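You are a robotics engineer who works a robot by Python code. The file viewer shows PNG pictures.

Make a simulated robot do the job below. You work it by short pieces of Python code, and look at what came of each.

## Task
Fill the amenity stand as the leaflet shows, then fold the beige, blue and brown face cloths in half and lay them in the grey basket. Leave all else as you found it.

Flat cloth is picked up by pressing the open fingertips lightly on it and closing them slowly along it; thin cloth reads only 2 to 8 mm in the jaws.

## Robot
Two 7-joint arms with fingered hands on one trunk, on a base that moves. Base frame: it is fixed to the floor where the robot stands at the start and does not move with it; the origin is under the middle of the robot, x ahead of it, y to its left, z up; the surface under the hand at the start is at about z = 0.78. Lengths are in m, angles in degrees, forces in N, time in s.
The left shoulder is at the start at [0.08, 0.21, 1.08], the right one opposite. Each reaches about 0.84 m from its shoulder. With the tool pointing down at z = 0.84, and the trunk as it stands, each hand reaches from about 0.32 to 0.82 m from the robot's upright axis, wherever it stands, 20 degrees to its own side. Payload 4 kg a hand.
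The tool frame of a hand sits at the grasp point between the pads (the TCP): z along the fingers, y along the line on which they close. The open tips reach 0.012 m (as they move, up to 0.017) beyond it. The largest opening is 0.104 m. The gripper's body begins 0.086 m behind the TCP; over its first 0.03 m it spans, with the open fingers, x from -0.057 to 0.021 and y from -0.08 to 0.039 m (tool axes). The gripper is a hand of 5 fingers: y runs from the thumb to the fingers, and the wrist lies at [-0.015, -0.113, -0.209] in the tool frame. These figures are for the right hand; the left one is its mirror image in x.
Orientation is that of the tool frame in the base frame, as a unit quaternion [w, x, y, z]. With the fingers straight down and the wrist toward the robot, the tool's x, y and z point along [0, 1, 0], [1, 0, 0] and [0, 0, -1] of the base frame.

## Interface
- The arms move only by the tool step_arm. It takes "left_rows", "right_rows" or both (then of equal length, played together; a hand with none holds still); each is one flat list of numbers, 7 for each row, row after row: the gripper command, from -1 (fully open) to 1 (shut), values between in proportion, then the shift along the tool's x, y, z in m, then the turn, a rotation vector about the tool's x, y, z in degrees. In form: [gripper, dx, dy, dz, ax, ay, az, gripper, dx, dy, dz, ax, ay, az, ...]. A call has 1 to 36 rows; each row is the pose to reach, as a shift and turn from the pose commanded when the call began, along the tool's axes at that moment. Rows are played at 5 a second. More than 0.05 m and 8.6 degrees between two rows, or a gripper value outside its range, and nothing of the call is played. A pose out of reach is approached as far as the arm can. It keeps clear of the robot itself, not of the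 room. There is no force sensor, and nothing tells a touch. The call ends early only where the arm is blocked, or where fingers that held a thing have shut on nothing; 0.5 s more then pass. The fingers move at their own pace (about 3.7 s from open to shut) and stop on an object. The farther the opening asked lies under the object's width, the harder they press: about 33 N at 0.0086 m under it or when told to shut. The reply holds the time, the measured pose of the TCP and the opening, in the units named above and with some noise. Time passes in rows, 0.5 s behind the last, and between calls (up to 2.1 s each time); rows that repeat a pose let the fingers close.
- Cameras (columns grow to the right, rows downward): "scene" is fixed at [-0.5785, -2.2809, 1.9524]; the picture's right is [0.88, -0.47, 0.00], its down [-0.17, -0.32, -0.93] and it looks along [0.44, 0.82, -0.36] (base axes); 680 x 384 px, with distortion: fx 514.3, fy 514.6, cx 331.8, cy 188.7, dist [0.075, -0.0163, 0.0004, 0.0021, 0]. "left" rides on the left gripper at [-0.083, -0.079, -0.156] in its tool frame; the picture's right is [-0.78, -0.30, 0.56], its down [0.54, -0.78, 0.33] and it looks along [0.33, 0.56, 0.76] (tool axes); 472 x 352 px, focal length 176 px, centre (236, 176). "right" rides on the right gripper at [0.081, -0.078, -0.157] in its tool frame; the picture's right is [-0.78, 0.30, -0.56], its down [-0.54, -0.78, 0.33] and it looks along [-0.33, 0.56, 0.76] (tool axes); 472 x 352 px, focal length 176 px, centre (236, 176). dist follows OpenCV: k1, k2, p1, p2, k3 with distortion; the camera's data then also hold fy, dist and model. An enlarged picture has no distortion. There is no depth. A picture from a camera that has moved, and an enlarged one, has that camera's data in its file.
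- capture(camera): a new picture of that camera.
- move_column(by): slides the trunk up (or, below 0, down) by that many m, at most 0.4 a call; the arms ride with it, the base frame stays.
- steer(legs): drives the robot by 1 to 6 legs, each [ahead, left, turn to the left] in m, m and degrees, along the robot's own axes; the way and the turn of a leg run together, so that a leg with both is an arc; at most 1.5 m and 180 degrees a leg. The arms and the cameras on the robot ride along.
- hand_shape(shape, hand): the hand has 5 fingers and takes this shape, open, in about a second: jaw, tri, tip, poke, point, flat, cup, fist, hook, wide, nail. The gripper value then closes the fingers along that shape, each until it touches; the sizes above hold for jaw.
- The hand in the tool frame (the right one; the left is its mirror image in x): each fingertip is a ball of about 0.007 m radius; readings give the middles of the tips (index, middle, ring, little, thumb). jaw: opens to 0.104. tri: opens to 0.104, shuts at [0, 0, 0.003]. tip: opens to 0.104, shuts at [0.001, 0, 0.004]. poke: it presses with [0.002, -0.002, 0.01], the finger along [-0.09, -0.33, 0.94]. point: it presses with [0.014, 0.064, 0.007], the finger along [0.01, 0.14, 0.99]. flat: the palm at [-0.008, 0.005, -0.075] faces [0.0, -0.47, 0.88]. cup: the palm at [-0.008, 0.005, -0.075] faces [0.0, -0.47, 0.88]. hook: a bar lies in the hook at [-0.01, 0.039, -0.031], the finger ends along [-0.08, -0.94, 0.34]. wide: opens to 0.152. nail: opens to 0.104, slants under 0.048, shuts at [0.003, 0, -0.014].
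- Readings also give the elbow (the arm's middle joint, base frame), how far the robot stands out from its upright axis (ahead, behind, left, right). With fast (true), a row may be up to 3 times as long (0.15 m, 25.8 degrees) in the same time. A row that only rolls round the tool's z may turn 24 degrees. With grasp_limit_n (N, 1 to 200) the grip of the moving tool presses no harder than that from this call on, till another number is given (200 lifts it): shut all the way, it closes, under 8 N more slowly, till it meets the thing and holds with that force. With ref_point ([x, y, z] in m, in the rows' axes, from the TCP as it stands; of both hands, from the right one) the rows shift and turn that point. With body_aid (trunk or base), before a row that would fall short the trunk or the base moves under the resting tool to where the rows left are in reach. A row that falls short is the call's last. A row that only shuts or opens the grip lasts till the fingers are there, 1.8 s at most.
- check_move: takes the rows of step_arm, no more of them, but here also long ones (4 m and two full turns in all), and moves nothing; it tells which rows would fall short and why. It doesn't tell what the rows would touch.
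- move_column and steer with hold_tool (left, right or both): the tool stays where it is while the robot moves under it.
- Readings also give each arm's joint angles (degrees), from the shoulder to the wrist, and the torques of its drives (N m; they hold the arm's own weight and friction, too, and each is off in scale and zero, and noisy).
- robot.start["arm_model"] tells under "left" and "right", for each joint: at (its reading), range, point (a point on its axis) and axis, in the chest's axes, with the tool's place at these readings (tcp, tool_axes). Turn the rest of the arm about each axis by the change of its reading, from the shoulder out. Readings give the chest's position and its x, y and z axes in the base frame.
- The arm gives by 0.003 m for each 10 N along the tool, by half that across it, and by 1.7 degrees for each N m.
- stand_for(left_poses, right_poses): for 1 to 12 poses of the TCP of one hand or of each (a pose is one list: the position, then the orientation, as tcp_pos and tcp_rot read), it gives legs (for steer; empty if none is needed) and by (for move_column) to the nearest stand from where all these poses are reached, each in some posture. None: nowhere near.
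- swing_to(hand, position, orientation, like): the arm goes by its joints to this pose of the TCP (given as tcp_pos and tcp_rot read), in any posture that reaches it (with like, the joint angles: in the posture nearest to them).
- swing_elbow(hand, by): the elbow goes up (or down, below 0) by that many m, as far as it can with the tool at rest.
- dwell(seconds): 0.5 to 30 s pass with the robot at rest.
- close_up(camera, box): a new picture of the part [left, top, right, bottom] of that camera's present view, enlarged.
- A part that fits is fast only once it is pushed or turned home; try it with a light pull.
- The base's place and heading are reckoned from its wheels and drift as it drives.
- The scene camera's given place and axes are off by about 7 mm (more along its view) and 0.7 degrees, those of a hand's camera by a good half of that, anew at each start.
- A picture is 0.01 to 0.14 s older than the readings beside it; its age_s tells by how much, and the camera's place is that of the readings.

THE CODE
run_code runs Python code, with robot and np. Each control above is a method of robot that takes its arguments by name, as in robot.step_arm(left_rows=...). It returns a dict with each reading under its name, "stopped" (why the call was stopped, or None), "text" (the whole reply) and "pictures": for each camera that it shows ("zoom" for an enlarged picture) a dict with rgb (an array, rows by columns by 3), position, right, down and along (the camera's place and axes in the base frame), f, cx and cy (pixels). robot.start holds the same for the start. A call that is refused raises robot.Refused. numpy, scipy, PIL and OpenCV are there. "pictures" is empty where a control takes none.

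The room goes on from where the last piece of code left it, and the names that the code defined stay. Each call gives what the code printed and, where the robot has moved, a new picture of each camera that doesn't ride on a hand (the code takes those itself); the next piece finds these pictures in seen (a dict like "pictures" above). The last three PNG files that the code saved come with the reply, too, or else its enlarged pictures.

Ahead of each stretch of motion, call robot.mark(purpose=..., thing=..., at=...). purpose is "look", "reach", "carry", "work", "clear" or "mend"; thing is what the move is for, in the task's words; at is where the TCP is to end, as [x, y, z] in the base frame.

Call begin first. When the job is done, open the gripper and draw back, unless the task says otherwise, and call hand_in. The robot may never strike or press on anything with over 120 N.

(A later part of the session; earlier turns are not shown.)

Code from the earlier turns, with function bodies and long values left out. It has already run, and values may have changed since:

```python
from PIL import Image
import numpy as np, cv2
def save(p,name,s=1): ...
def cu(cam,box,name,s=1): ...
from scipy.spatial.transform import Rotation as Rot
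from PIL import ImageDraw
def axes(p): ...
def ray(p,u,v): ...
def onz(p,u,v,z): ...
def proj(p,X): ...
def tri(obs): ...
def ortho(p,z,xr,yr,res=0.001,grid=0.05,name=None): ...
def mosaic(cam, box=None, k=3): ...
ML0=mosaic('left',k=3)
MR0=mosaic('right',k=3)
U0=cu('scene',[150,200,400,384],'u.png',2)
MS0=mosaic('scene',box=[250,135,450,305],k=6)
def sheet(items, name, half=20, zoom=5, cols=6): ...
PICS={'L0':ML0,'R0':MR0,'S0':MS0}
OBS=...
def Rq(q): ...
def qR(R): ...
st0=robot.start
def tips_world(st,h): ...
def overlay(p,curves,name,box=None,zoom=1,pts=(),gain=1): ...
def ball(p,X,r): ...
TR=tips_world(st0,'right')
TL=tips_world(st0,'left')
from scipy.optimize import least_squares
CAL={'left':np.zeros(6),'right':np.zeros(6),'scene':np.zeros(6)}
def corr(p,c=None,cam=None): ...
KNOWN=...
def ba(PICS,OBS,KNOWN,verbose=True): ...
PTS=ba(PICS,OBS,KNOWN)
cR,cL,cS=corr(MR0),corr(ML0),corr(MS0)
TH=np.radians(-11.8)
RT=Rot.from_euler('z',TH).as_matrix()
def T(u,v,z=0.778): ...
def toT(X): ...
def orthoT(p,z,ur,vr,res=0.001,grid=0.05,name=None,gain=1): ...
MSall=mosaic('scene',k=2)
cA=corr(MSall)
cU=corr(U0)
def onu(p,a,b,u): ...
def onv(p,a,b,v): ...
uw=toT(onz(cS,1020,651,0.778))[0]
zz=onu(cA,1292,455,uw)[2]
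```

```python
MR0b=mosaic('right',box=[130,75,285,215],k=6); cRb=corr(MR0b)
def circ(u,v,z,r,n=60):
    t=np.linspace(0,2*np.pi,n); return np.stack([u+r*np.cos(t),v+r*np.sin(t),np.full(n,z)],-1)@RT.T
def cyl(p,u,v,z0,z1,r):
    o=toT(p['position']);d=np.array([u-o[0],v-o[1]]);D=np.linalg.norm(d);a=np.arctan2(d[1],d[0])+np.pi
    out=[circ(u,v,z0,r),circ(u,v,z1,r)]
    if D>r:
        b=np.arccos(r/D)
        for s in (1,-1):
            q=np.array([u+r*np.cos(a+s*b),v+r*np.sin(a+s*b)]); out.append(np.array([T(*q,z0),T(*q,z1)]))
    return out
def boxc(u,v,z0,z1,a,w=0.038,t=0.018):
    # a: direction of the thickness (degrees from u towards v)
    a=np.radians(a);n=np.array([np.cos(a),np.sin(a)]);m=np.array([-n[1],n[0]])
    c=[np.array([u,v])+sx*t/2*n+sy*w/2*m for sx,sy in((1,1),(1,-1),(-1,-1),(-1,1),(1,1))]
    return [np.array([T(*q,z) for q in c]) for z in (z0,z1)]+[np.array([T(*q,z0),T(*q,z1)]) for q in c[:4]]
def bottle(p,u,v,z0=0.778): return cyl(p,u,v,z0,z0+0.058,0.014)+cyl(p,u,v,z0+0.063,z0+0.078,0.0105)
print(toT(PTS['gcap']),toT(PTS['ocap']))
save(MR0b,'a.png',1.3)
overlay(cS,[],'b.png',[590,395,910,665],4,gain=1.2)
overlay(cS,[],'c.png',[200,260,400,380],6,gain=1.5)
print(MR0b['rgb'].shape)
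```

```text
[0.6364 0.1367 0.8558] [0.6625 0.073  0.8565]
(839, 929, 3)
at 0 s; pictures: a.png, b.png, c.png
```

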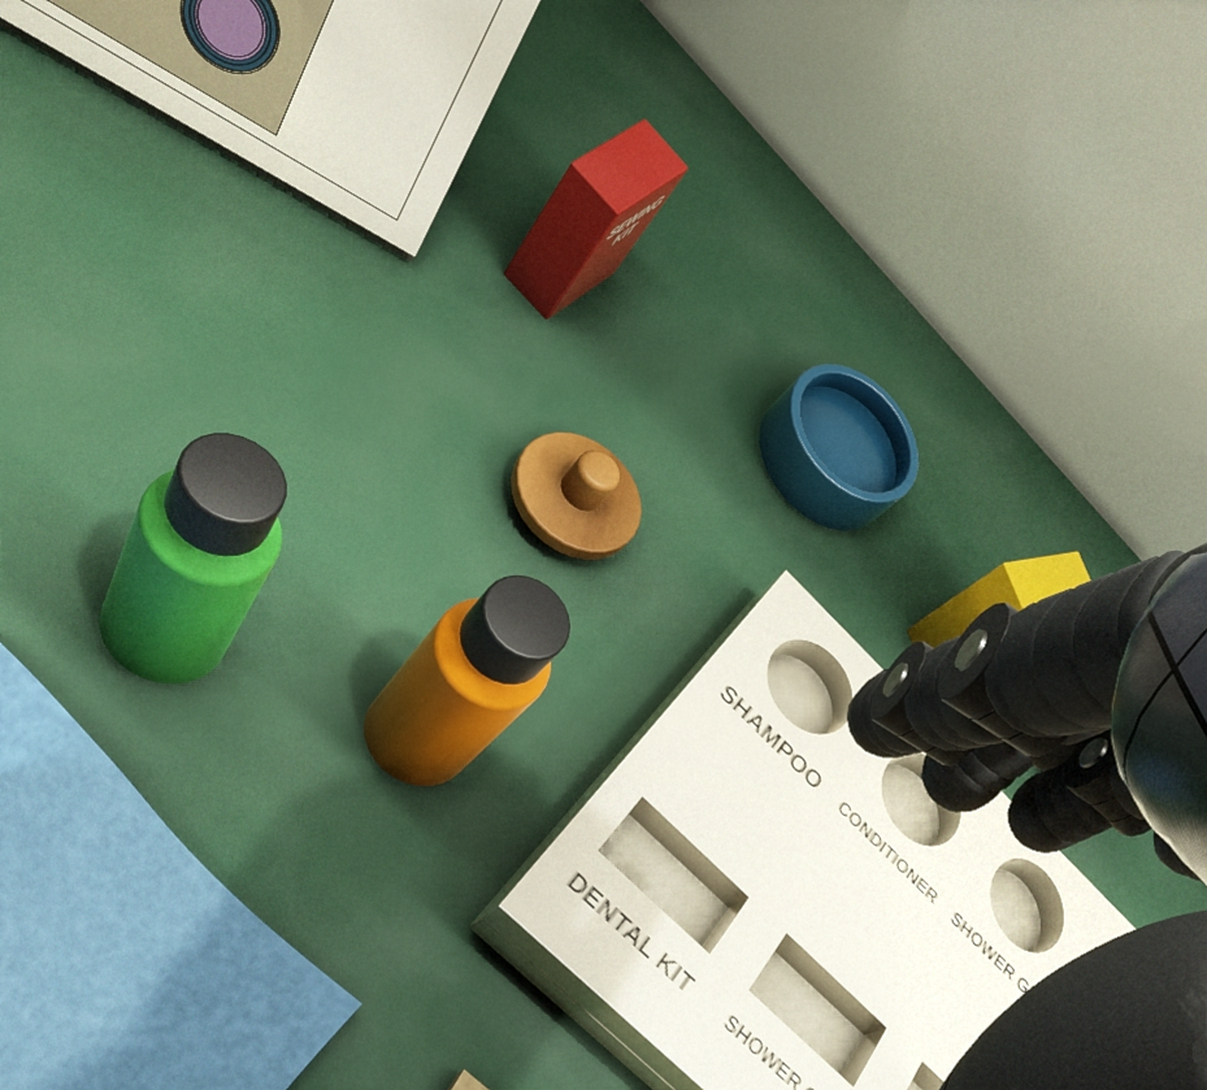

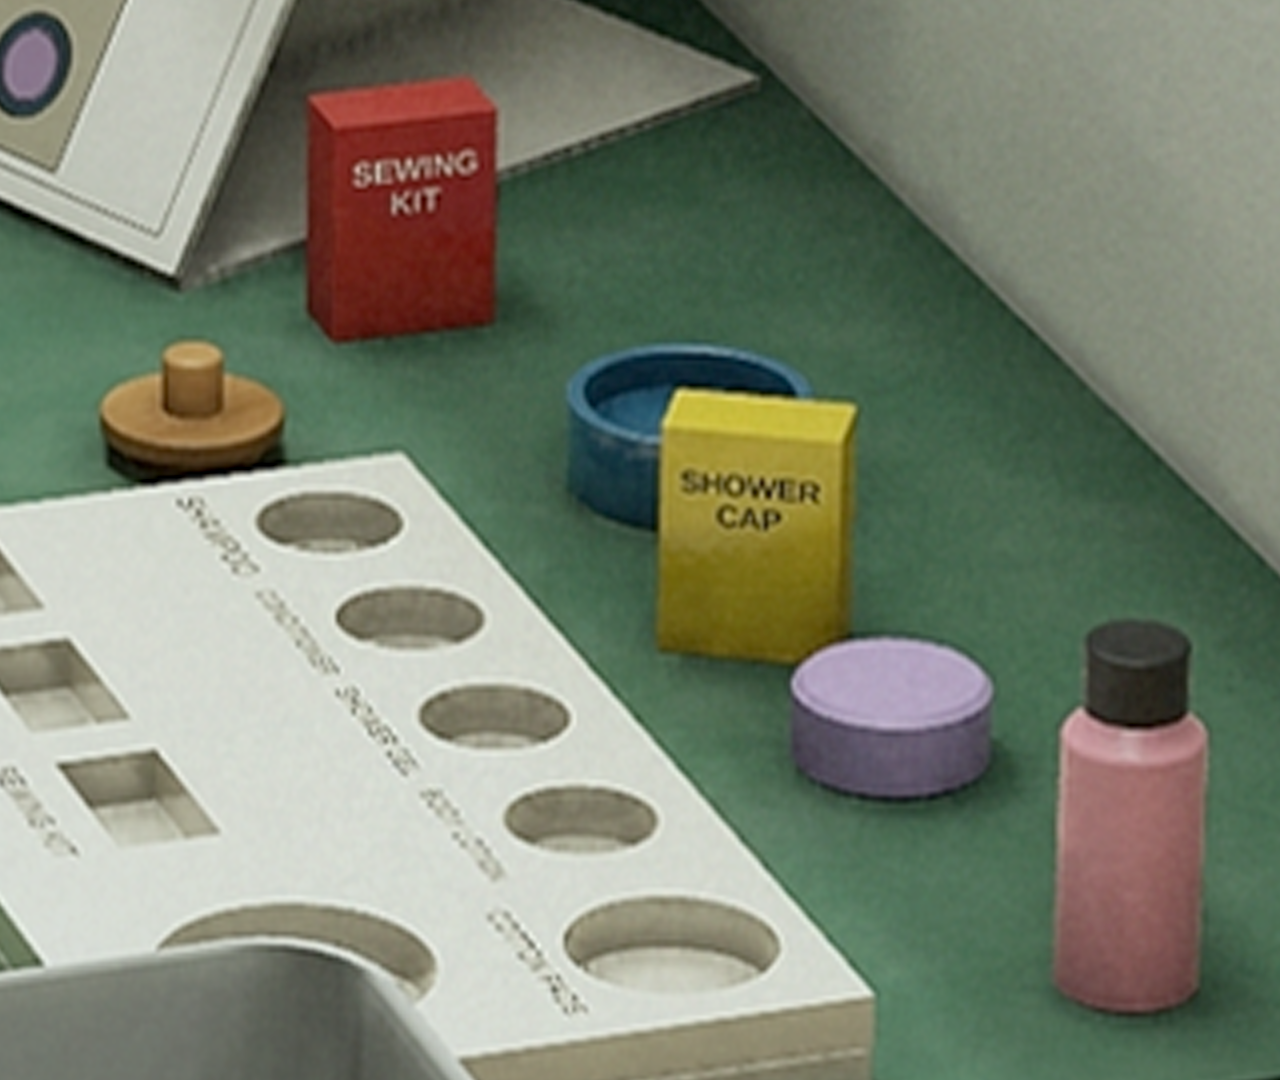

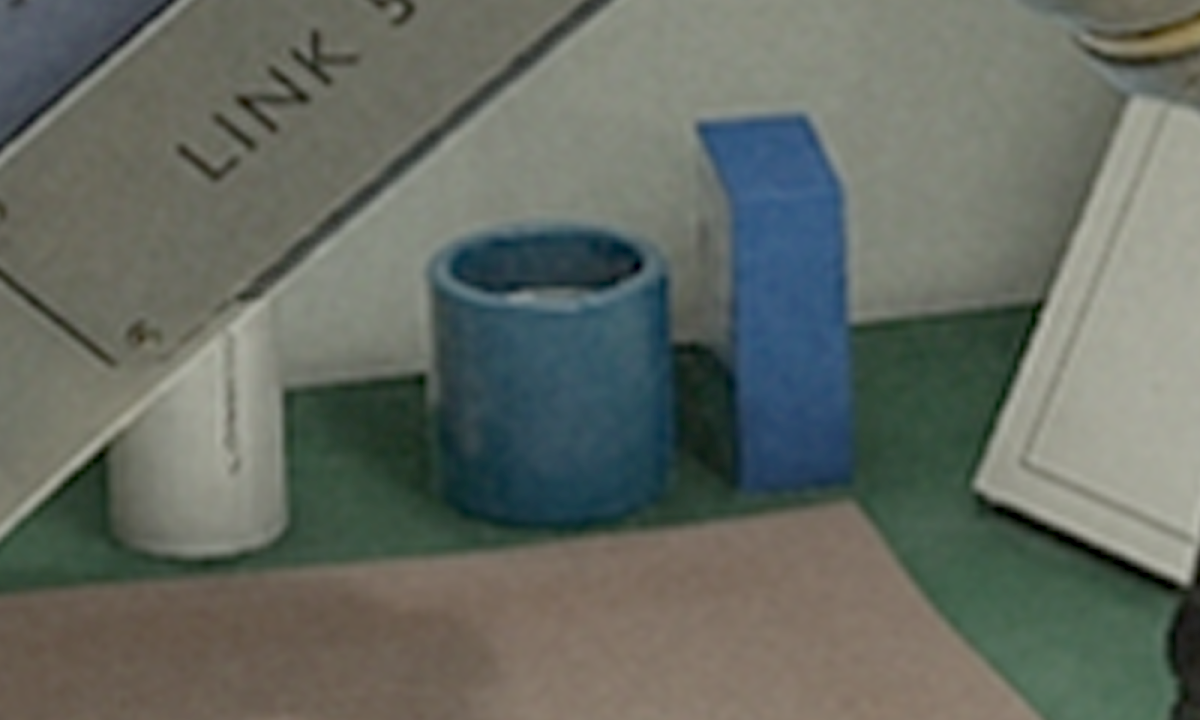

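```python
from scipy.ndimage import map_coordinates, gaussian_filter
def vis_cyl(p,u,v,z0,z1,r,top=True,bottom=True,sides=True,ax=None,n=40,topfront=False):
    # visible edges of an upright cylinder (table coordinates); ax: lean (du/dz,dv/dz) about z0
    o=toT(p['position']);d=np.array([o[0]-u,o[1]-v]);D=np.linalg.norm(d);a=np.arctan2(d[1],d[0]);b=np.arccos(min(r/D,1))
    out=[]
    def arc(z,t): return np.stack([u+r*np.cos(t),v+r*np.sin(t),np.full(len(t),z)],-1)
    if top: out.append(arc(z1,np.linspace(a-b,a+b,n//2) if topfront else np.linspace(0,2*np.pi,n)))
    if bottom: out.append(arc(z0,np.linspace(a-b,a+b,n//2)))
    if sides:
        for s in(1,-1):
            zz=np.linspace(z0+0.1*(z1-z0),z1-0.1*(z1-z0),max(4,int((z1-z0)/0.003)))
            out.append(np.stack([np.full(len(zz),u+r*np.cos(a+s*b)),np.full(len(zz),v+r*np.sin(a+s*b)),zz],-1))
    return [c@RT.T for c in out]
def vis_box(p,u,v,z0,z1,a,w,t,a_vis=None,n=10):
    o=toT(p['position'])
    def cs(a):
        a=np.radians(a);nn=np.array([np.cos(a),np.sin(a)]);m=np.array([-nn[1],nn[0]])
        return [np.array([u,v])+sx*t/2*nn+sy*w/2*m for sx,sy in((1,1),(1,-1),(-1,-1),(-1,1))]
    c=cs(a);cv=cs(a if a_vis is None else a_vis)
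    s=np.linspace(0.12,0.88,n)[:,None];out=[]
    seg=lambda A,B:A+(B-A)*s
    f=[]
    for i in range(4):
        mid=(cv[i]+cv[(i+1)%4])/2; nrm=mid-np.array([u,v]); nrm/=np.linalg.norm(nrm); e=o[:2]-mid
        f.append(nrm@e/np.linalg.norm(e)>0.0)
    for i in range(4):
        out.append(seg(T(*c[i],z1),T(*c[(i+1)%4],z1)))
        if f[i]: out.append(seg(T(*c[i],z0),T(*c[(i+1)%4],z0)))
        if f[i] or f[i-1]: out.append(seg(T(*c[i],z0),T(*c[i],z1)))
    return out
_sm={}
def smooth(p,s=0.9):
    k=(id(p['rgb']),s)
    if k not in _sm:
        if len(_sm)>12:_sm.clear()
        _sm[k]=(p['rgb'],gaussian_filter(np.asarray(p['rgb']).astype(np.float32),(s,s,0)))
    return _sm[k][1]
def edges(p,curves,rng,minG=3):
    im=smooth(p);UV=[];N=[]
    for c in curves:
        uv=proj(p,c);t=np.gradient(uv,axis=0);t/=np.linalg.norm(t,axis=1,keepdims=True)+1e-9
        UV.append(uv);N.append(np.stack([-t[:,1],t[:,0]],-1))
    UV=np.vstack(UV);N=np.vstack(N);Tn=np.stack([N[:,1],-N[:,0]],-1)
    s=np.arange(-rng-1,rng+1.01,0.25)
    prof=0
    for o in(-1.5,0,1.5):
        P=UV[:,None]+s[None,:,None]*N[:,None]+o*Tn[:,None]-0.5
        prof=prof+np.stack([map_coordinates(im[...,k],[P[...,1],P[...,0]],order=1,mode='nearest') for k in range(3)],-1)/3
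    g=np.linalg.norm(prof[:,8:]-prof[:,:-8],axis=-1)/2; ss=s[4:-4]
    gw=g*np.exp(-0.5*(ss/(rng*0.9))**2)
    i=gw.argmax(1)
    for _ in range(6):
        ii=np.arange(len(i)); l=np.clip(i-1,0,len(ss)-1); r=np.clip(i+1,0,len(ss)-1)
        i=np.where(g[ii,l]>g[ii,i],l,np.where(g[ii,r]>g[ii,i],r,i))
    G=g[np.arange(len(i)),i]
    H,W=im.shape[:2]
    ok=(G>minG)&(i>0)&(i<len(ss)-1)&(UV[:,0]>3)&(UV[:,0]<W-3)&(UV[:,1]>3)&(UV[:,1]<H-3)
    if 'mask' in p:
        ok&=p['mask'][np.clip(UV[:,1].astype(int),0,H-1),np.clip(UV[:,0].astype(int),0,W-1)]
    return UV+ss[i][:,None]*N,N,ok*np.minimum(G/12,1)
def efit(model,x0,pics,rngs=(8,5,3,2),prior=None,verbose=True):
    x=np.array(x0,float);x00=x.copy()
    for rng in rngs:
        E=[edges(p,model(x,p),rng) for p in pics]
        def res(x):
            r=[(((proj(p,np.vstack(model(x,p)))-e[0])*e[1]).sum(1)*e[2]) for p,e in zip(pics,E)]
            if prior is not None: r.append((x-x00)/np.array(prior)*0.5)
            return np.concatenate(r)
        s=least_squares(res,x,loss='cauchy',f_scale=max(rng/4,0.6),x_scale=np.where(np.abs(x00)>3,1,0.001));x=s.x
    if verbose: print('fit',x.round(4),'med',np.median(np.abs(s.fun)).round(2))
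    return x
def show(model,x,pics,size=330,gain=1.3):
    out=[]
    for p in pics:
        cv=model(x,p);uv=proj(p,np.vstack(cv));c=(uv.min(0)+uv.max(0))/2;h=(uv.max(0)-uv.min(0)).max()*0.65+4
        im=overlay(p,cv,None,[c[0]-h,c[1]-h,c[0]+h,c[1]+h],size/(2*h),gain=gain); out.append(cv2.resize(im,(size,size)))
    return out
def tile(ims,name,cols=4):
    while len(ims)%cols: ims=ims+[np.zeros_like(ims[0])]
    Image.fromarray(np.vstack([np.hstack(ims[i:i+cols]) for i in range(0,len(ims),cols)])).save(name)
S=lambda a,b:(cS,590+a/4,395+b/4); Rb=lambda a,b:(cRb,a/1.3,b/1.3); S3=lambda a,b:(cS,200+a/6,260+b/6)
for r_,s_ in [((646,121),(474,77)),((688,167),(497,112)),((616,213),(333,129)),((572,165),(308,96)),((547,318),(333,339)),((504,275),(308,305)),((598,469),(193,352)),((854,435),(690,392)),((1078,552),(857,403)),((1004,562),(677,389))]:
    X,e=tri([Rb(*r_),S(*s_)]);print(toT(X),np.round(e,4))
print('wall',toT(onz(*S3(300,388),0.778)),toT(onz(*S3(1030,305),0.778)))
print('blue',[toT(onz(*S3(*q),0.778)) for q in((742,492),(853,484))],[toT(onz(*S3(*q),0.8325)) for q in((697,122),(806,114),(845,191),(731,197))])
print('leaf corner',toT(onz(*S3(973,490),0.782)))
```

```text
[0.8515 0.1584 0.8324] [0.0003 0.0003]
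[0.8507 0.1395 0.8319] [0.0005 0.0005]
[0.8105 0.1409 0.832 ] [0.0002 0.0002]
[0.8107 0.1593 0.8327] [0.0001 0.0001]
[0.811  0.1408 0.7786] [0.0001 0.0001]
[0.8112 0.1598 0.7788] [0.0005 0.0005]
[0.7587 0.0918 0.8028] [0.0004 0.0004]
[0.8601 0.0411 0.7998] [0.001 0.001]
[ 0.866  -0.0429  0.8324] [0.0007 0.0007]
[ 0.8319 -0.0224  0.8322] [0.0002 0.0002]
wall [0.5223 0.6621 0.778 ] [0.6557 0.662  0.778 ]
blue [array([0.5847, 0.5886, 0.778 ]), array([0.604 , 0.5863, 0.778 ])] [array([0.5879, 0.6281, 0.8325]), array([0.6071, 0.6261, 0.8325]), array([0.6041, 0.5863, 0.8325]), array([0.5846, 0.5896, 0.8325])]
leaf corner [0.6208 0.567  0.782 ]
at 0 s; pictures: none, as the robot has not moved
```

```python
ZM=0.7783
ims=[]
def m_bottle_full(x,p): return vis_cyl(p,x[0],x[1],x[2],x[2]+0.058,x[3],top=False)+vis_cyl(p,x[0],x[1],x[2]+0.064,x[2]+x[4],x[5],bottom=False)
x=efit(m_bottle_full,[0.6364,0.1367,ZM,0.0145,0.078,0.0105],[cRb,cS]);ims+=show(m_bottle_full,x,[cRb,cS]);xg=x
def m_dish(x,p): return vis_cyl(p,x[0],x[1],ZM,x[2],x[3])+vis_cyl(p,x[0],x[1],ZM,x[2],x[4],bottom=False,sides=False)
x=efit(m_dish,[0.860,0.041,0.80,0.027,0.022],[cRb,cS],rngs=(4,3,2));ims+=show(m_dish,x,[cRb,cS]);xd=x
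def m_lid(x,p): return vis_cyl(p,x[0],x[1],x[2]-0.005,x[2],x[3],sides=False)+vis_cyl(p,x[0],x[1],x[2],x[4],x[5])
x=efit(m_lid,[0.7587,0.0918,0.789,0.0205,0.803,0.0067],[cRb,cS],rngs=(4,3,2));ims+=show(m_lid,x,[cRb,cS]);xl=x
def m_red(x,p): return vis_box(p,x[0],x[1],ZM,x[2],x[3],x[4],x[5],a_vis=89)
x=efit(m_red,[0.831,0.1497,0.8322,89,0.04,0.019],[cRb,cS],rngs=(4,3,2));ims+=show(m_red,x,[cRb,cS]);xr=x
def m_soap(x,p): return vis_cyl(p,x[0],x[1],ZM,x[2],x[3])
x=efit(m_soap,[0.85,-0.106,0.796,0.021],[cS],rngs=(6,4,3,2));ims+=show(m_soap,x,[cS]);xs_=x
def m_bottle(x,p): return m_bottle_full([x[0],x[1],ZM,xg[3],xg[4],xg[5]],p)
x=efit(m_bottle,[0.856,-0.22],[cS],rngs=(6,4,3,2));ims+=show(m_bottle,x,[cS]);xp=x
def m_jar(x,p): return vis_cyl(p,x[0],x[1],ZM,x[2],x[3])+vis_cyl(p,x[0],x[1],ZM,x[2],x[4],bottom=False,sides=False)
x=efit(m_jar,[0.553,0.603,0.818,0.0205,0.017],[cS],rngs=(4,3,2));ims+=show(m_jar,x,[cS]);xj=x
def m_yel(x,p): return vis_box(p,x[0],x[1],ZM,0.8322,x[2],xr[4],xr[5],a_vis=60)
x=efit(m_yel,[0.844,-0.04,60],[cS],rngs=(4,3,2));ims+=show(m_yel,x,[cS]);xy=x
tile(ims,'a.png')
```

```text
fit [0.6366 0.1363 0.778  0.0149 0.0781 0.0108] med 0.28
Traceback (most recent call last):
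  File "code14", line 7, in <module>
    x=efit(m_dish,[0.860,0.041,0.80,0.027,0.022],[cRb,cS],rngs=(4,3,2));ims+=show(m_dish,x,[cRb,cS]);xd=x
  File "code13", line 70, in efit
    s=least_squares(res,x,loss='cauchy',f_scale=max(rng/4,0.6),x_scale=np.where(np.abs(x00)>3,1,0.001));x=s.x
  File "code13", line 67, in res
    r=[(((proj(p,np.vstack(model(x,p)))-e[0])*e[1]).sum(1)*e[2]) for p,e in zip(pics,E)]
          ~~~~~~~~~~~~~~~~~~~~~~~~~~~~~^~~~~
ValueError: operands could not be broadcast together with shapes (112,2) (114,2)
at 0 s; pictures: none, as the robot has not moved
```

```python
def vis_cyl(p,u,v,z0,z1,r,top=True,bottom=True,sides=True,n=40,topfront=False,ns=8):
    o=toT(p['position']);d=np.array([o[0]-u,o[1]-v]);D=np.linalg.norm(d);a=np.arctan2(d[1],d[0]);b=np.arccos(min(r/D,1))
    out=[]
    def arc(z,t): return np.stack([u+r*np.cos(t),v+r*np.sin(t),np.full(len(t),z)],-1)
    if top: out.append(arc(z1,np.linspace(a-b,a+b,n//2) if topfront else np.linspace(0,2*np.pi,n)))
    if bottom: out.append(arc(z0,np.linspace(a-b,a+b,n//2)))
    if sides:
        for s in(1,-1):
            zz=np.linspace(z0+0.1*(z1-z0),z1-0.1*(z1-z0),ns)
            out.append(np.stack([np.full(len(zz),u+r*np.cos(a+s*b)),np.full(len(zz),v+r*np.sin(a+s*b)),zz],-1))
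    return [c@RT.T for c in out]
ims=[]
def m_bottle_full(x,p): return vis_cyl(p,x[0],x[1],x[2],x[2]+0.058,x[3],top=False,ns=16)+vis_cyl(p,x[0],x[1],x[2]+0.064,x[2]+x[4],x[5],bottom=False,ns=4)
x=efit(m_bottle_full,[0.6364,0.1367,ZM,0.0145,0.078,0.0105],[cRb,cS]);ims+=show(m_bottle_full,x,[cRb,cS]);xg=x
x=efit(m_dish,[0.860,0.041,0.80,0.027,0.022],[cRb,cS],rngs=(4,3,2));ims+=show(m_dish,x,[cRb,cS]);xd=x
def m_lid(x,p): return vis_cyl(p,x[0],x[1],x[2]-0.005,x[2],x[3],sides=False)+vis_cyl(p,x[0],x[1],x[2],x[4],x[5])
x=efit(m_lid,[0.7587,0.0918,0.789,0.0205,0.803,0.0067],[cRb,cS],rngs=(4,3,2));ims+=show(m_lid,x,[cRb,cS]);xl=x
def m_red(x,p): return vis_box(p,x[0],x[1],ZM,x[2],x[3],x[4],x[5],a_vis=89)
x=efit(m_red,[0.831,0.1497,0.8322,89,0.04,0.019],[cRb,cS],rngs=(4,3,2));ims+=show(m_red,x,[cRb,cS]);xr=x
def m_soap(x,p): return vis_cyl(p,x[0],x[1],ZM,x[2],x[3])
x=efit(m_soap,[0.85,-0.106,0.796,0.021],[cS],rngs=(6,4,3,2));ims+=show(m_soap,x,[cS]);xs_=x
def m_bottle(x,p): return m_bottle_full([x[0],x[1],ZM,xg[3],xg[4],xg[5]],p)
x=efit(m_bottle,[0.856,-0.22],[cS],rngs=(6,4,3,2));ims+=show(m_bottle,x,[cS]);xp=x
def m_jar(x,p): return vis_cyl(p,x[0],x[1],ZM,x[2],x[3])+vis_cyl(p,x[0],x[1],ZM,x[2],x[4],bottom=False,sides=False)
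x=efit(m_jar,[0.553,0.603,0.818,0.0205,0.017],[cS],rngs=(4,3,2));ims+=show(m_jar,x,[cS]);xj=x
def m_yel(x,p): return vis_box(p,x[0],x[1],ZM,0.8322,x[2],xr[4],xr[5],a_vis=60)
x=efit(m_yel,[0.844,-0.04,60],[cS],rngs=(4,3,2));ims+=show(m_yel,x,[cS]);xy=x
tile(ims,'a.png')
```

```text
fit [0.6365 0.1363 0.778  0.0149 0.0781 0.0108] med 0.28
fit [0.8607 0.0407 0.7997 0.028  0.0241] med 0.19
fit [0.7586 0.0912 0.7892 0.0208 0.8026 0.0067] med 0.24
fit [ 0.8307  0.1495  0.8326 88.4011  0.0402  0.0198] med 0.25
fit [ 0.8511 -0.1032  0.7939  0.0215] med 0.19
fit [ 0.8559 -0.2208] med 0.43
fit [0.552  0.5913 0.8238 0.0169 0.0167] med 0.2
fit [ 0.844  -0.0411 59.6737] med 0.22
at 0 s; pictures: a.png
```

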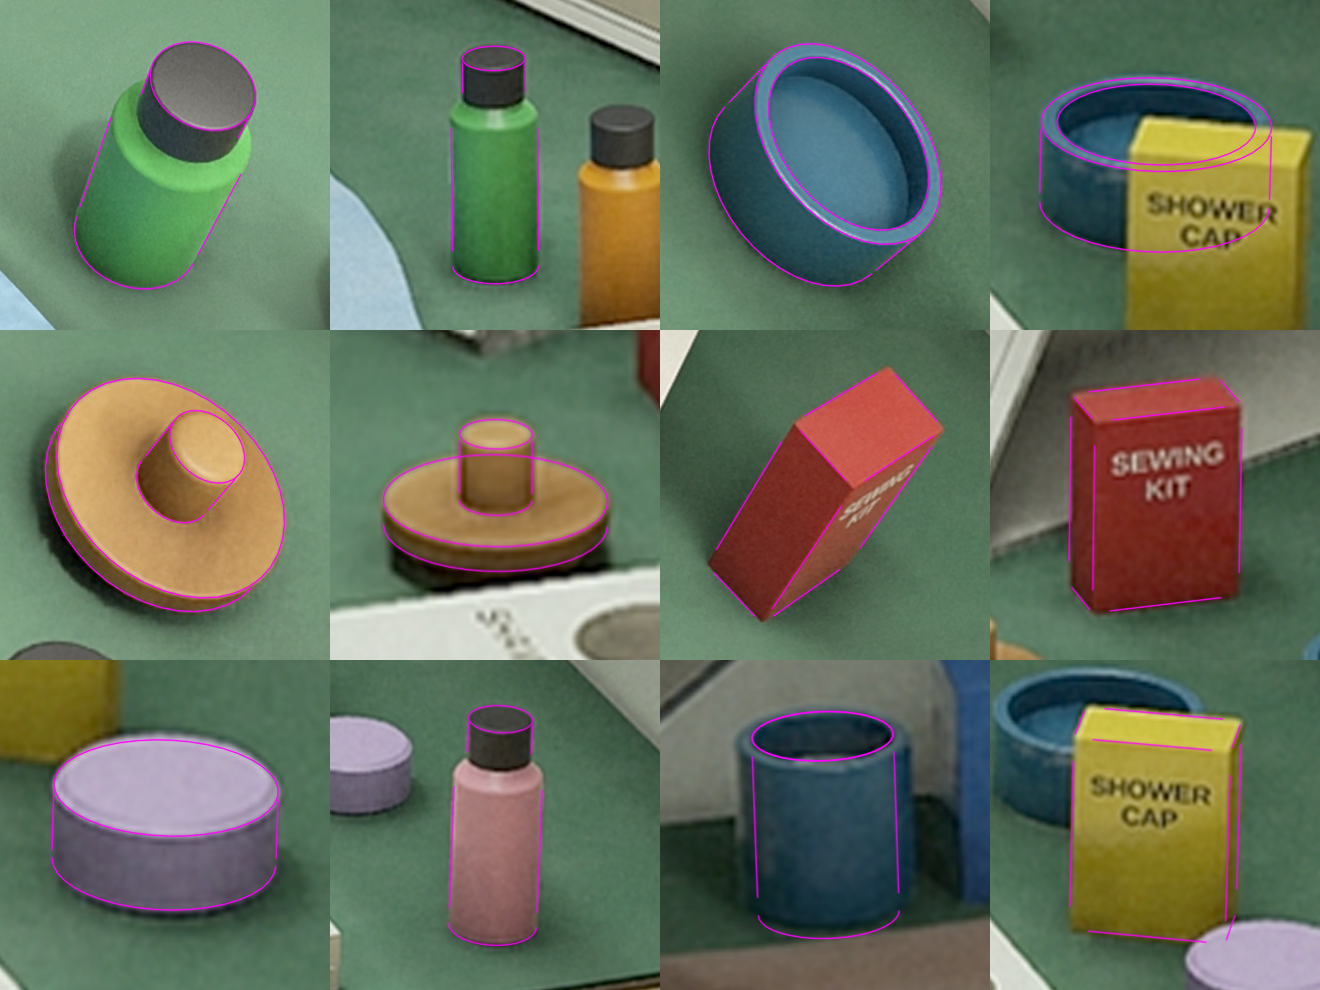

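```python
AM=robot.start['arm_model']
def fk(h,q,full=False):
    m=AM[h];R=np.eye(3);t=np.zeros(3);pts=[]
    for i in range(7):
        a=np.array(m['axis'][i]);a=a/np.linalg.norm(a);p=np.array(m['point'][i])
        pts.append(R@p+t)
        Ri=Rot.from_rotvec(a*np.radians(q[i]-m['at'][i])).as_matrix()
        t=t+R@(p-Ri@p);R=R@Ri
    P=R@np.array(m['tcp'])+t;Rt=R@np.array(m['tool_axes']).T
    return (P,Rt,np.array(pts)) if full else (P,Rt)
def ik(h,P,R,q0,wq=1e-4,elbow=None):
    rg=np.array(AM[h]['range']);q0=np.clip(q0,rg[:,0]+2.1,rg[:,1]-2.1)
    def res(q):
        p,r,pts=fk(h,q,True)
        o=[(p-P)*100,Rot.from_matrix(R.T@r).as_rotvec()*20,(q-q0)*wq*10]
        if elbow is not None:o.append((pts[3]-elbow)*1.0)
        return np.concatenate(o)
    s=least_squares(res,q0,bounds=(rg[:,0]+2,rg[:,1]-2))
    p,r,pts=fk(h,s.x,True)
    return s.x,np.linalg.norm(p-P),pts
Rdown=np.array([[0,1,0],[1,0,0],[0,0,-1.]])
def ori(psi,tau=0,pit=0):
    # psi: yaw of tool y from the table's u; tau>0: hand leans to its tool -x side; pit>0: fingers point ahead
    return RT@Rot.from_euler('z',psi,degrees=True).as_matrix()@Rdown@Rot.from_euler('y',tau,degrees=True).as_matrix()@Rot.from_euler('x',-pit,degrees=True).as_matrix()
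print(toT(ori(0,25)[:,2]),toT(ori(0,0,20)[:,2]))
def chest(ub,vb,phi,z=1.08): return T(ub,vb,z),RT@Rot.from_euler('z',phi,degrees=True).as_matrix()
def test(h,base,poses,q0):
    C,Rc=chest(*base);q=np.array(q0,float)
    for n,(u,v,z,*o) in poses:
        q,e,pts=ik(h,Rc.T@(T(u,v,z)-C),Rc.T@ori(*o),q)
        print('%-8s'%n,'err %.4f'%e,q.round(),'elbow',toT(C+Rc@pts[3]).round(2),'d %.3f'%np.linalg.norm(pts[5]-pts[1]))
poses=[('orange',(0.6625,0.073,0.83,0)),('h1',(0.7577,-0.002,0.84,0)),('white',(0.492,0.603,0.83,45)),('h2',(0.7577,-0.054,0.84,0)),('green',(0.636,0.136,0.83,0)),('pink',(0.856,-0.221,0.83,-15)),
('jar',(0.553,0.603,0.81,45)),('h5',(0.7547,-0.218,0.825,0)),('lid',(0.7586,0.091,0.795,0)),('red',(0.831,0.1495,0.82,88,-15)),('s3',(0.672,-0.12,0.835,0,-15)),('yel',(0.844,-0.041,0.82,60,-12)),('blue',(0.596,0.607,0.82,-5,25)),('s1',(0.672,-0.004,0.835,0,25)),
('dish',(0.861,0.041,0.79,0)),('h6',(0.677,-0.204,0.805,-50)),('soap',(0.851,-0.103,0.79,-10))]
test('right',(0.02,0.09,50),poses,st0['right_joint angles'])
print([toT(onz(cU,a/2,b/2,0.28)).round(3) for a,b in [(155,432),(255,367),(240,482)]],toT(onz(cU,245/2,618/2,0)))
print('rail',onv(cA,316,313,0.60),onv(cA,495,302,0.60))
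```

```text
[-0.      0.4226 -0.9063] [ 0.342  -0.     -0.9397]
orange   err 0.0000 [ -8.  55.  71. 107. -38. -84. -32.] elbow [0.34 0.23 0.9 ] d 0.323
h1       err 0.0000 [ 16.  65.  67.  85. -38. -80. -39.] elbow [0.44 0.18 0.94] d 0.415
white    err 0.0000 [-36.  69.  49.  46. -51. -65.   8.] elbow [0.23 0.29 0.96] d 0.536
h2       err 0.0000 [ 25.  63.  64.  83. -33. -83. -43.] elbow [0.46 0.14 0.94] d 0.422
green    err 0.0000 [-20.  50.  68. 110. -42. -85. -19.] elbow [0.29 0.23 0.88] d 0.313
pink     err 0.0000 [ 57.  77.  62.  36. -44. -61. -27.] elbow [ 0.52 -0.01  1.  ] d 0.558
jar      err 0.0000 [-26.  72.  49.  34. -50. -59.   7.] elbow [0.29 0.29 0.98] d 0.562
h5       err 0.0000 [ 51.  68.  64.  66. -27. -83. -57.] elbow [0.51 0.02 0.96] d 0.480
lid      err 0.0000 [  5.  56.  64.  82. -37. -73. -23.] elbow [0.39 0.2  0.91] d 0.425
red      err 0.0000 [  32.   75.   59.   36.  -17.  -88. -105.] elbow [0.5  0.12 0.99] d 0.559
s3       err 0.0000 [ 16.  64.  77. 103. -40. -78. -66.] elbow [0.44 0.18 0.94] d 0.342
yel      err 0.0000 [ 46.  78.  73.  40. -32. -83. -99.] elbow [0.52 0.06 1.01] d 0.551
blue     err 0.0000 [-26.  70.  47.  34. -67. -57.  72.] elbow [0.28 0.29 0.97] d 0.563
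s1       err 0.0000 [  26.   48.   63.  100.   -2. -105.  -30.] elbow [0.42 0.12 0.87] d 0.353
dish     err 0.0000 [ 31.  61.  42.  52. -28. -66. -15.] elbow [0.47 0.11 0.92] d 0.522
h6       err 0.0000 [ 35.  48.  55.  91. -43. -78.  -1.] elbow [0.44 0.09 0.87] d 0.393
soap     err 0.0000 [ 43.  63.  50.  51. -31. -65. -22.] elbow [0.49 0.06 0.93] d 0.523
[array([-0.387,  0.399,  0.28 ]), array([-0.253,  0.531,  0.28 ]), array([-0.276,  0.241,  0.28 ])] [-0.3015  0.332   0.    ]
rail [-0.2356  0.6     1.0879] [0.2663 0.6    1.0719]
at 0 s; pictures: none, as the robot has not moved
```

```python
from scipy.spatial.transform import Slerp
from scipy.ndimage import gaussian_filter1d
c=robot.capture(camera='right'); print(c.keys())
def pose(st,h): return np.array(st[h+'_tcp_pos'],float),Rq(st[h+'_tcp_rot'])
CMD={h:pose(st0,h) for h in('left','right')}; GRIP={'left':-1.0,'right':-1.0}; LAST=dict(st0)
def gval(w): return float(np.clip(1-w/0.052,-1,1))
def dense(start,wps,blend):
    # wps: (pos,R,grip or None,speed); returns dense samples over a time parameter
    P=[start[0]];Rs=[start[1]];G=[start[2]];ts=[0]
    for p,R,g,v in wps:
        ang=np.degrees(np.linalg.norm(Rot.from_matrix(Rs[-1].T@R).as_rotvec()))
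        dt=max(np.linalg.norm(p-P[-1])/v,ang/36,0.05)
        P.append(np.array(p,float));Rs.append(R);G.append(G[-1] if g is None else g);ts.append(ts[-1]+dt)
    return np.array(ts),np.array(P),Rs,np.array(G)
def sample(ts,P,Rs,G,blend=0.16,n=None):
    pad=2.2*blend;Ttot=ts[-1]+2*pad
    if n is None:n=max(1,int(np.ceil(Ttot/0.2)))
    t=np.linspace(-pad,ts[-1]+pad,n*20+1);tc=np.clip(t,0,ts[-1]);sg=blend/(t[1]-t[0])
    Pd=np.stack([np.interp(tc,ts,P[:,i]) for i in range(3)],-1)
    Q=Slerp(ts,Rot.from_matrix(np.array(Rs)))(tc).as_quat()
    for i in range(1,len(Q)):
        if Q[i]@Q[i-1]<0:Q[i]=-Q[i]
    Ps=gaussian_filter1d(Pd,sg,axis=0,mode='nearest',truncate=2.2);Qs=gaussian_filter1d(Q,sg,axis=0,mode='nearest',truncate=2.2)
    Gs=np.interp(np.clip(t+pad,0,ts[-1]),ts,G)
    out=[(Ps[i],Rot.from_quat(Qs[i]).as_matrix(),float(Gs[i])) for i in range(20,len(t),20)]
    out[-1]=(P[-1],Rs[-1],float(G[-1]));return out
def traj(h,wps,blend=0.16,n=None,start=None): return sample(*dense(start or (*CMD[h],GRIP[h]),wps,blend),blend=blend,n=n)
def rows_of(h,tr,base=None):
    p0,R0=base or CMD[h];r=[]
    for p,R,g in tr: r+=[float(np.clip(g,-1,1))]+[float(a) for a in R0.T@(p-p0)]+[float(a) for a in np.degrees(Rot.from_matrix(R0.T@R).as_rotvec())]
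    return r
def report(st,hs):
    for h in hs:
        p,R=pose(st,h);e=p-CMD[h][0]
        print(h,'t',st['time_s'],'tcpT',toT(p).round(4),'err mm',(toT(e)*1000).round(1),'deg',np.degrees(Rot.from_matrix(CMD[h][1].T@R).as_rotvec()).round(2),'w',st[h+'_grip_width'],'q',st[h+'_joint angles'],'elbowT',toT(st[h+'_elbow']).round(2))
    if st['stopped']:print('STOPPED',st['stopped'],st['text'][:400])
def play(left=None,right=None,**kw):
    global LAST
    trs={h:t for h,t in(('left',left),('right',right)) if t is not None}
    n=max(len(t) for t in trs.values());trs={h:list(t)+[t[-1]]*(n-len(t)) for h,t in trs.items()}
    for i in range(0,n,36):
        part={h:t[i:i+36] for h,t in trs.items()}
        st=robot.step_arm(**{h+'_rows':rows_of(h,t) for h,t in part.items()},**kw);LAST=st
        for h,t in part.items():
            GRIP[h]=t[-1][2]
            CMD[h]=pose(st,h) if st['stopped'] else (t[-1][0].copy(),t[-1][1].copy())
        if st['stopped']:break
    report(st,trs);return st
def check(left=None,right=None):
    kw={h+'_rows':rows_of(h,t[:36]) for h,t in(('left',left),('right',right)) if t is not None}
    r=robot.check_move(**kw);print(r['text'][:700]);return r
Rl=Rdown@Rot.from_euler('x',15,degrees=True).as_matrix()
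print(Rl[:,2])
trL=traj('left',[(np.array([0.33,0.24,0.91]),Rl,None,0.18)])
print(len(trL));r=check(left=trL);print(r.keys())
q,e,pts=ik('left',np.array([0.33,0.24,0.91-1.08]),Rl,np.array(st0['left_joint angles']));print(q.round(),e,pts[3]+[0,0,1.08])
```

```text
dict_keys(['stopped', 'text', 'taken', 'pictures'])
[-0.2588  0.     -0.9659]
10
every row is in reach
left fingertips at the last pose, as now bent (base frame): [[0.384, 0.233, 0.893], [0.385, 0.25, 0.892], [0.387, 0.267, 0.895], [0.389, 0.282, 0.914], [0.271, 0.239, 0.924]]
dict_keys(['stopped', 'text', 'every row is in reach', 'left fingertips at the last pose, as now bent (base frame)', 'pictures'])
[  68.   69.  -59.  131.   73. -113.   48.] 1.633383944721461e-06 [0.1644 0.4719 0.9648]
at 0 s; pictures: scene
```

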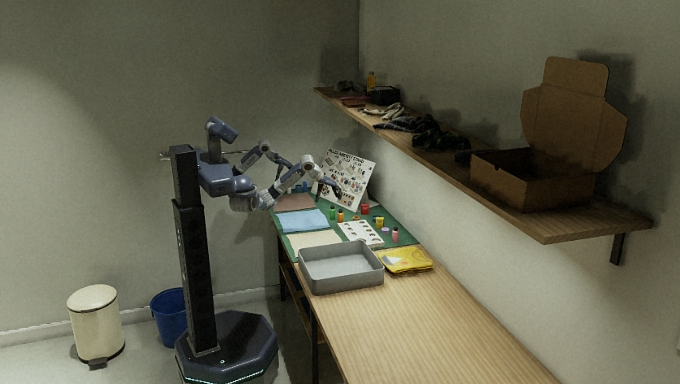

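```python
robot.mark(purpose='clear',thing='left hand, out of the way for filling the amenity stand',at=[0.33,0.24,0.91])
st=play(left=trL)
print(st['text'])
ML1=mosaic('left',k=3);save(ML1,'a.png')
```

```text
left t 2.9 tcpT [0.2731 0.3021 0.9104] err mm [-0.9 -0.3  0.4] deg [-0.05  0.02  0.16] w 0.1037 q [75.3, 83.9, -67.4, 132.3, 82.2, -98.1, 52.9] elbowT [0.03 0.52 1.04]
time_s: 2.9
left_tcp_pos: [0.3291, 0.2399, 0.9104]
left_tcp_rot: [-0.092, 0.702, 0.7, -0.092]
left_grip_width: 0.1037
left_shape: jaw
left_fingertips: [[-0.0063, 0.0576, 0.0029], [0.0107, 0.0584, 0.0044], [0.0276, 0.0598, -0.0004], [0.0432, 0.0567, -0.0185], [-0.0006, -0.0587, 0.0019]]
left_joint angles: [75.3, 83.9, -67.4, 132.3, 82.2, -98.1, 52.9]
left_joint torques: [-1.33, 7.32, 4.45, -0.27, -0.35, 0.34, 0.25]
left_elbow: [0.138, 0.502, 1.04]
right_tcp_pos: [0.555, -0.1159, 0.9667]
right_tcp_rot: [0.0, 0.708, 0.706, -0.001]
right_grip_width: 0.1037
right_shape: jaw
right_fingertips: [[0.0059, 0.0579, 0.0031], [-0.011, 0.0594, 0.0038], [-0.0278, 0.0586, -0.0002], [-0.043, 0.0567, -0.019], [0.0001, -0.0594, 0.0018]]
right_joint angles: [-46.1, 71.8, 47.4, 93.9, -50.0, -98.5, -24.0]
right_joint torques: [-0.16, 12.57, -4.01, 1.26, 0.26, 1.16, -0.02]
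right_elbow: [0.264, 0.003, 0.973]
left joints allow a turn about the tool's z of: [160.0, -40.0]
trunk travel left (down, up): [-0.455, 0.385]
robot x, y, heading: [-0.0018, 0.0006, -0.2]
stands out: [0.63, 0.27, 0.58, 0.3]
chest position: [0.0024, 0.0014, 1.0797]
chest axes: [[1.0, 0.0, -0.0023], [0.0, 1.0, -0.0013], [0.0023, 0.0013, 1.0]]
at 3 s; pictures: scene, a.png
```

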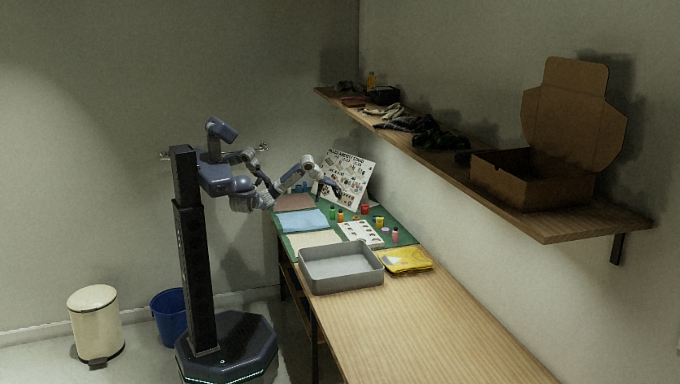

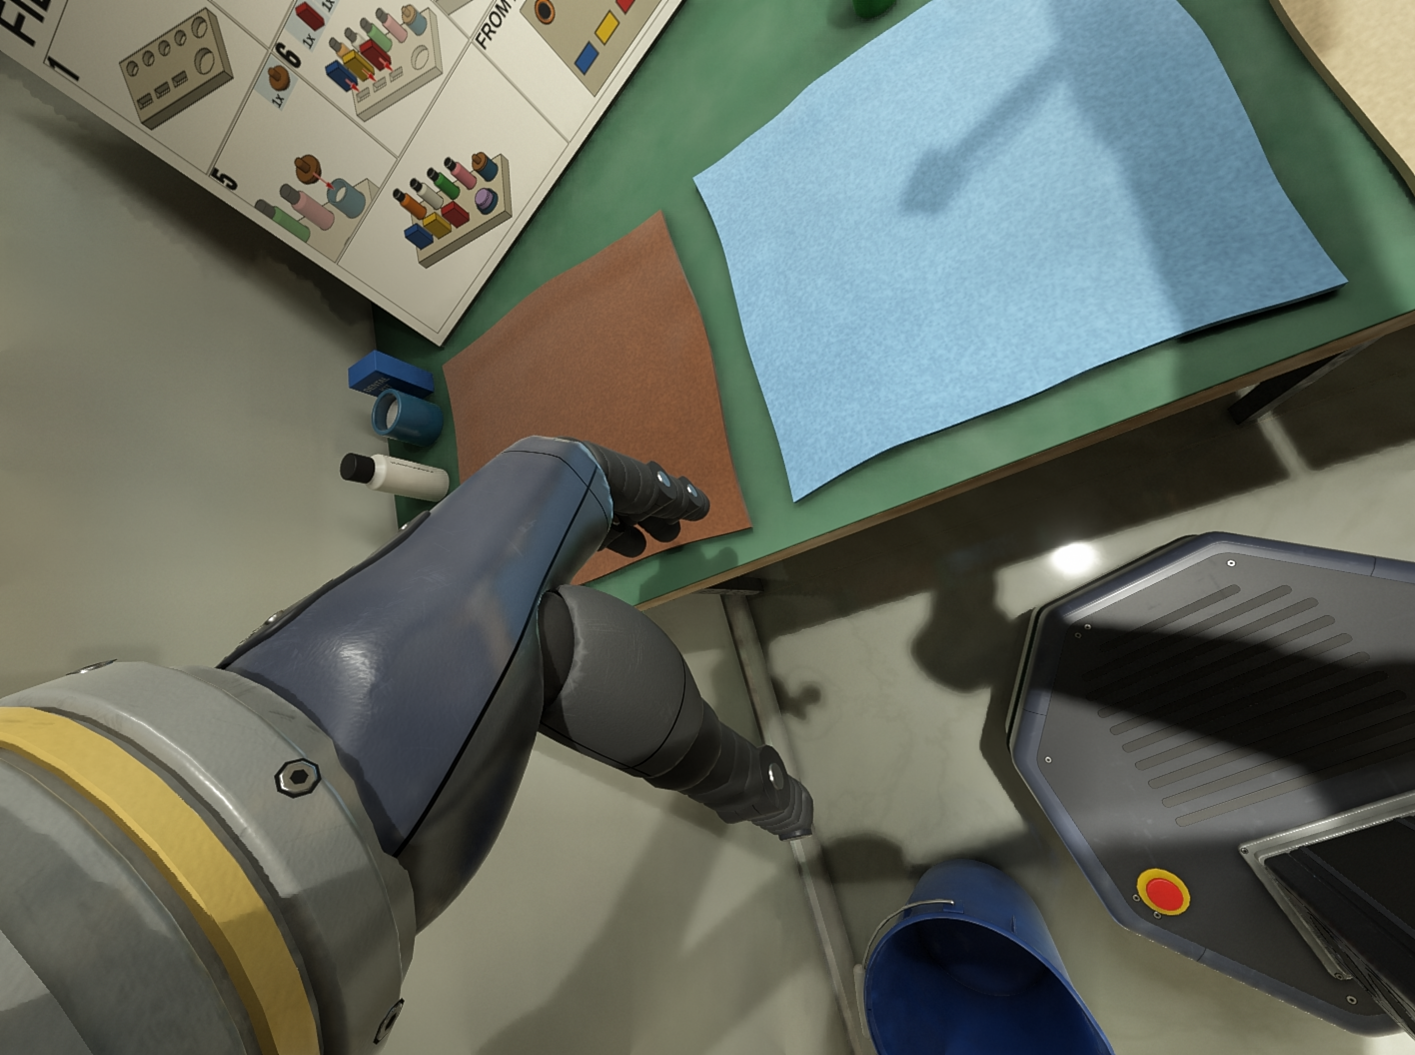

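```python
PICS['L1']=ML1
ML1b=mosaic('left',box=[100,100,175,175],k=6)
add={'blue_fl':(693,179),'brown_fr':(662,210),'blue_nl':(795,502),'brown_nr':(752,527),'b':(586,57)}
new={'blue_nr':{'L1':(1348,281),'S0':(199,584)},'brown_fl':{'L1':(443,366),'S0':(342,343)},'leaf_bl':{'L1':(441,346),'S0':(362,341)}}
it=[(k,ML1,*uv) for k,uv in add.items()]+[(k+c,PICS[c],*uv) for k,o in new.items() for c,uv in o.items()]
sheet(it,'a.png',half=22)
save(ML1b,'b.png',2)
rr=cu('scene',[150,130,290,175],'c.png',2)
```

```text
c.png 4.90 times; it has an f, cx and cy of its own (385, 680, 3)
at 3 s; pictures: a.png, b.png, c.png
```

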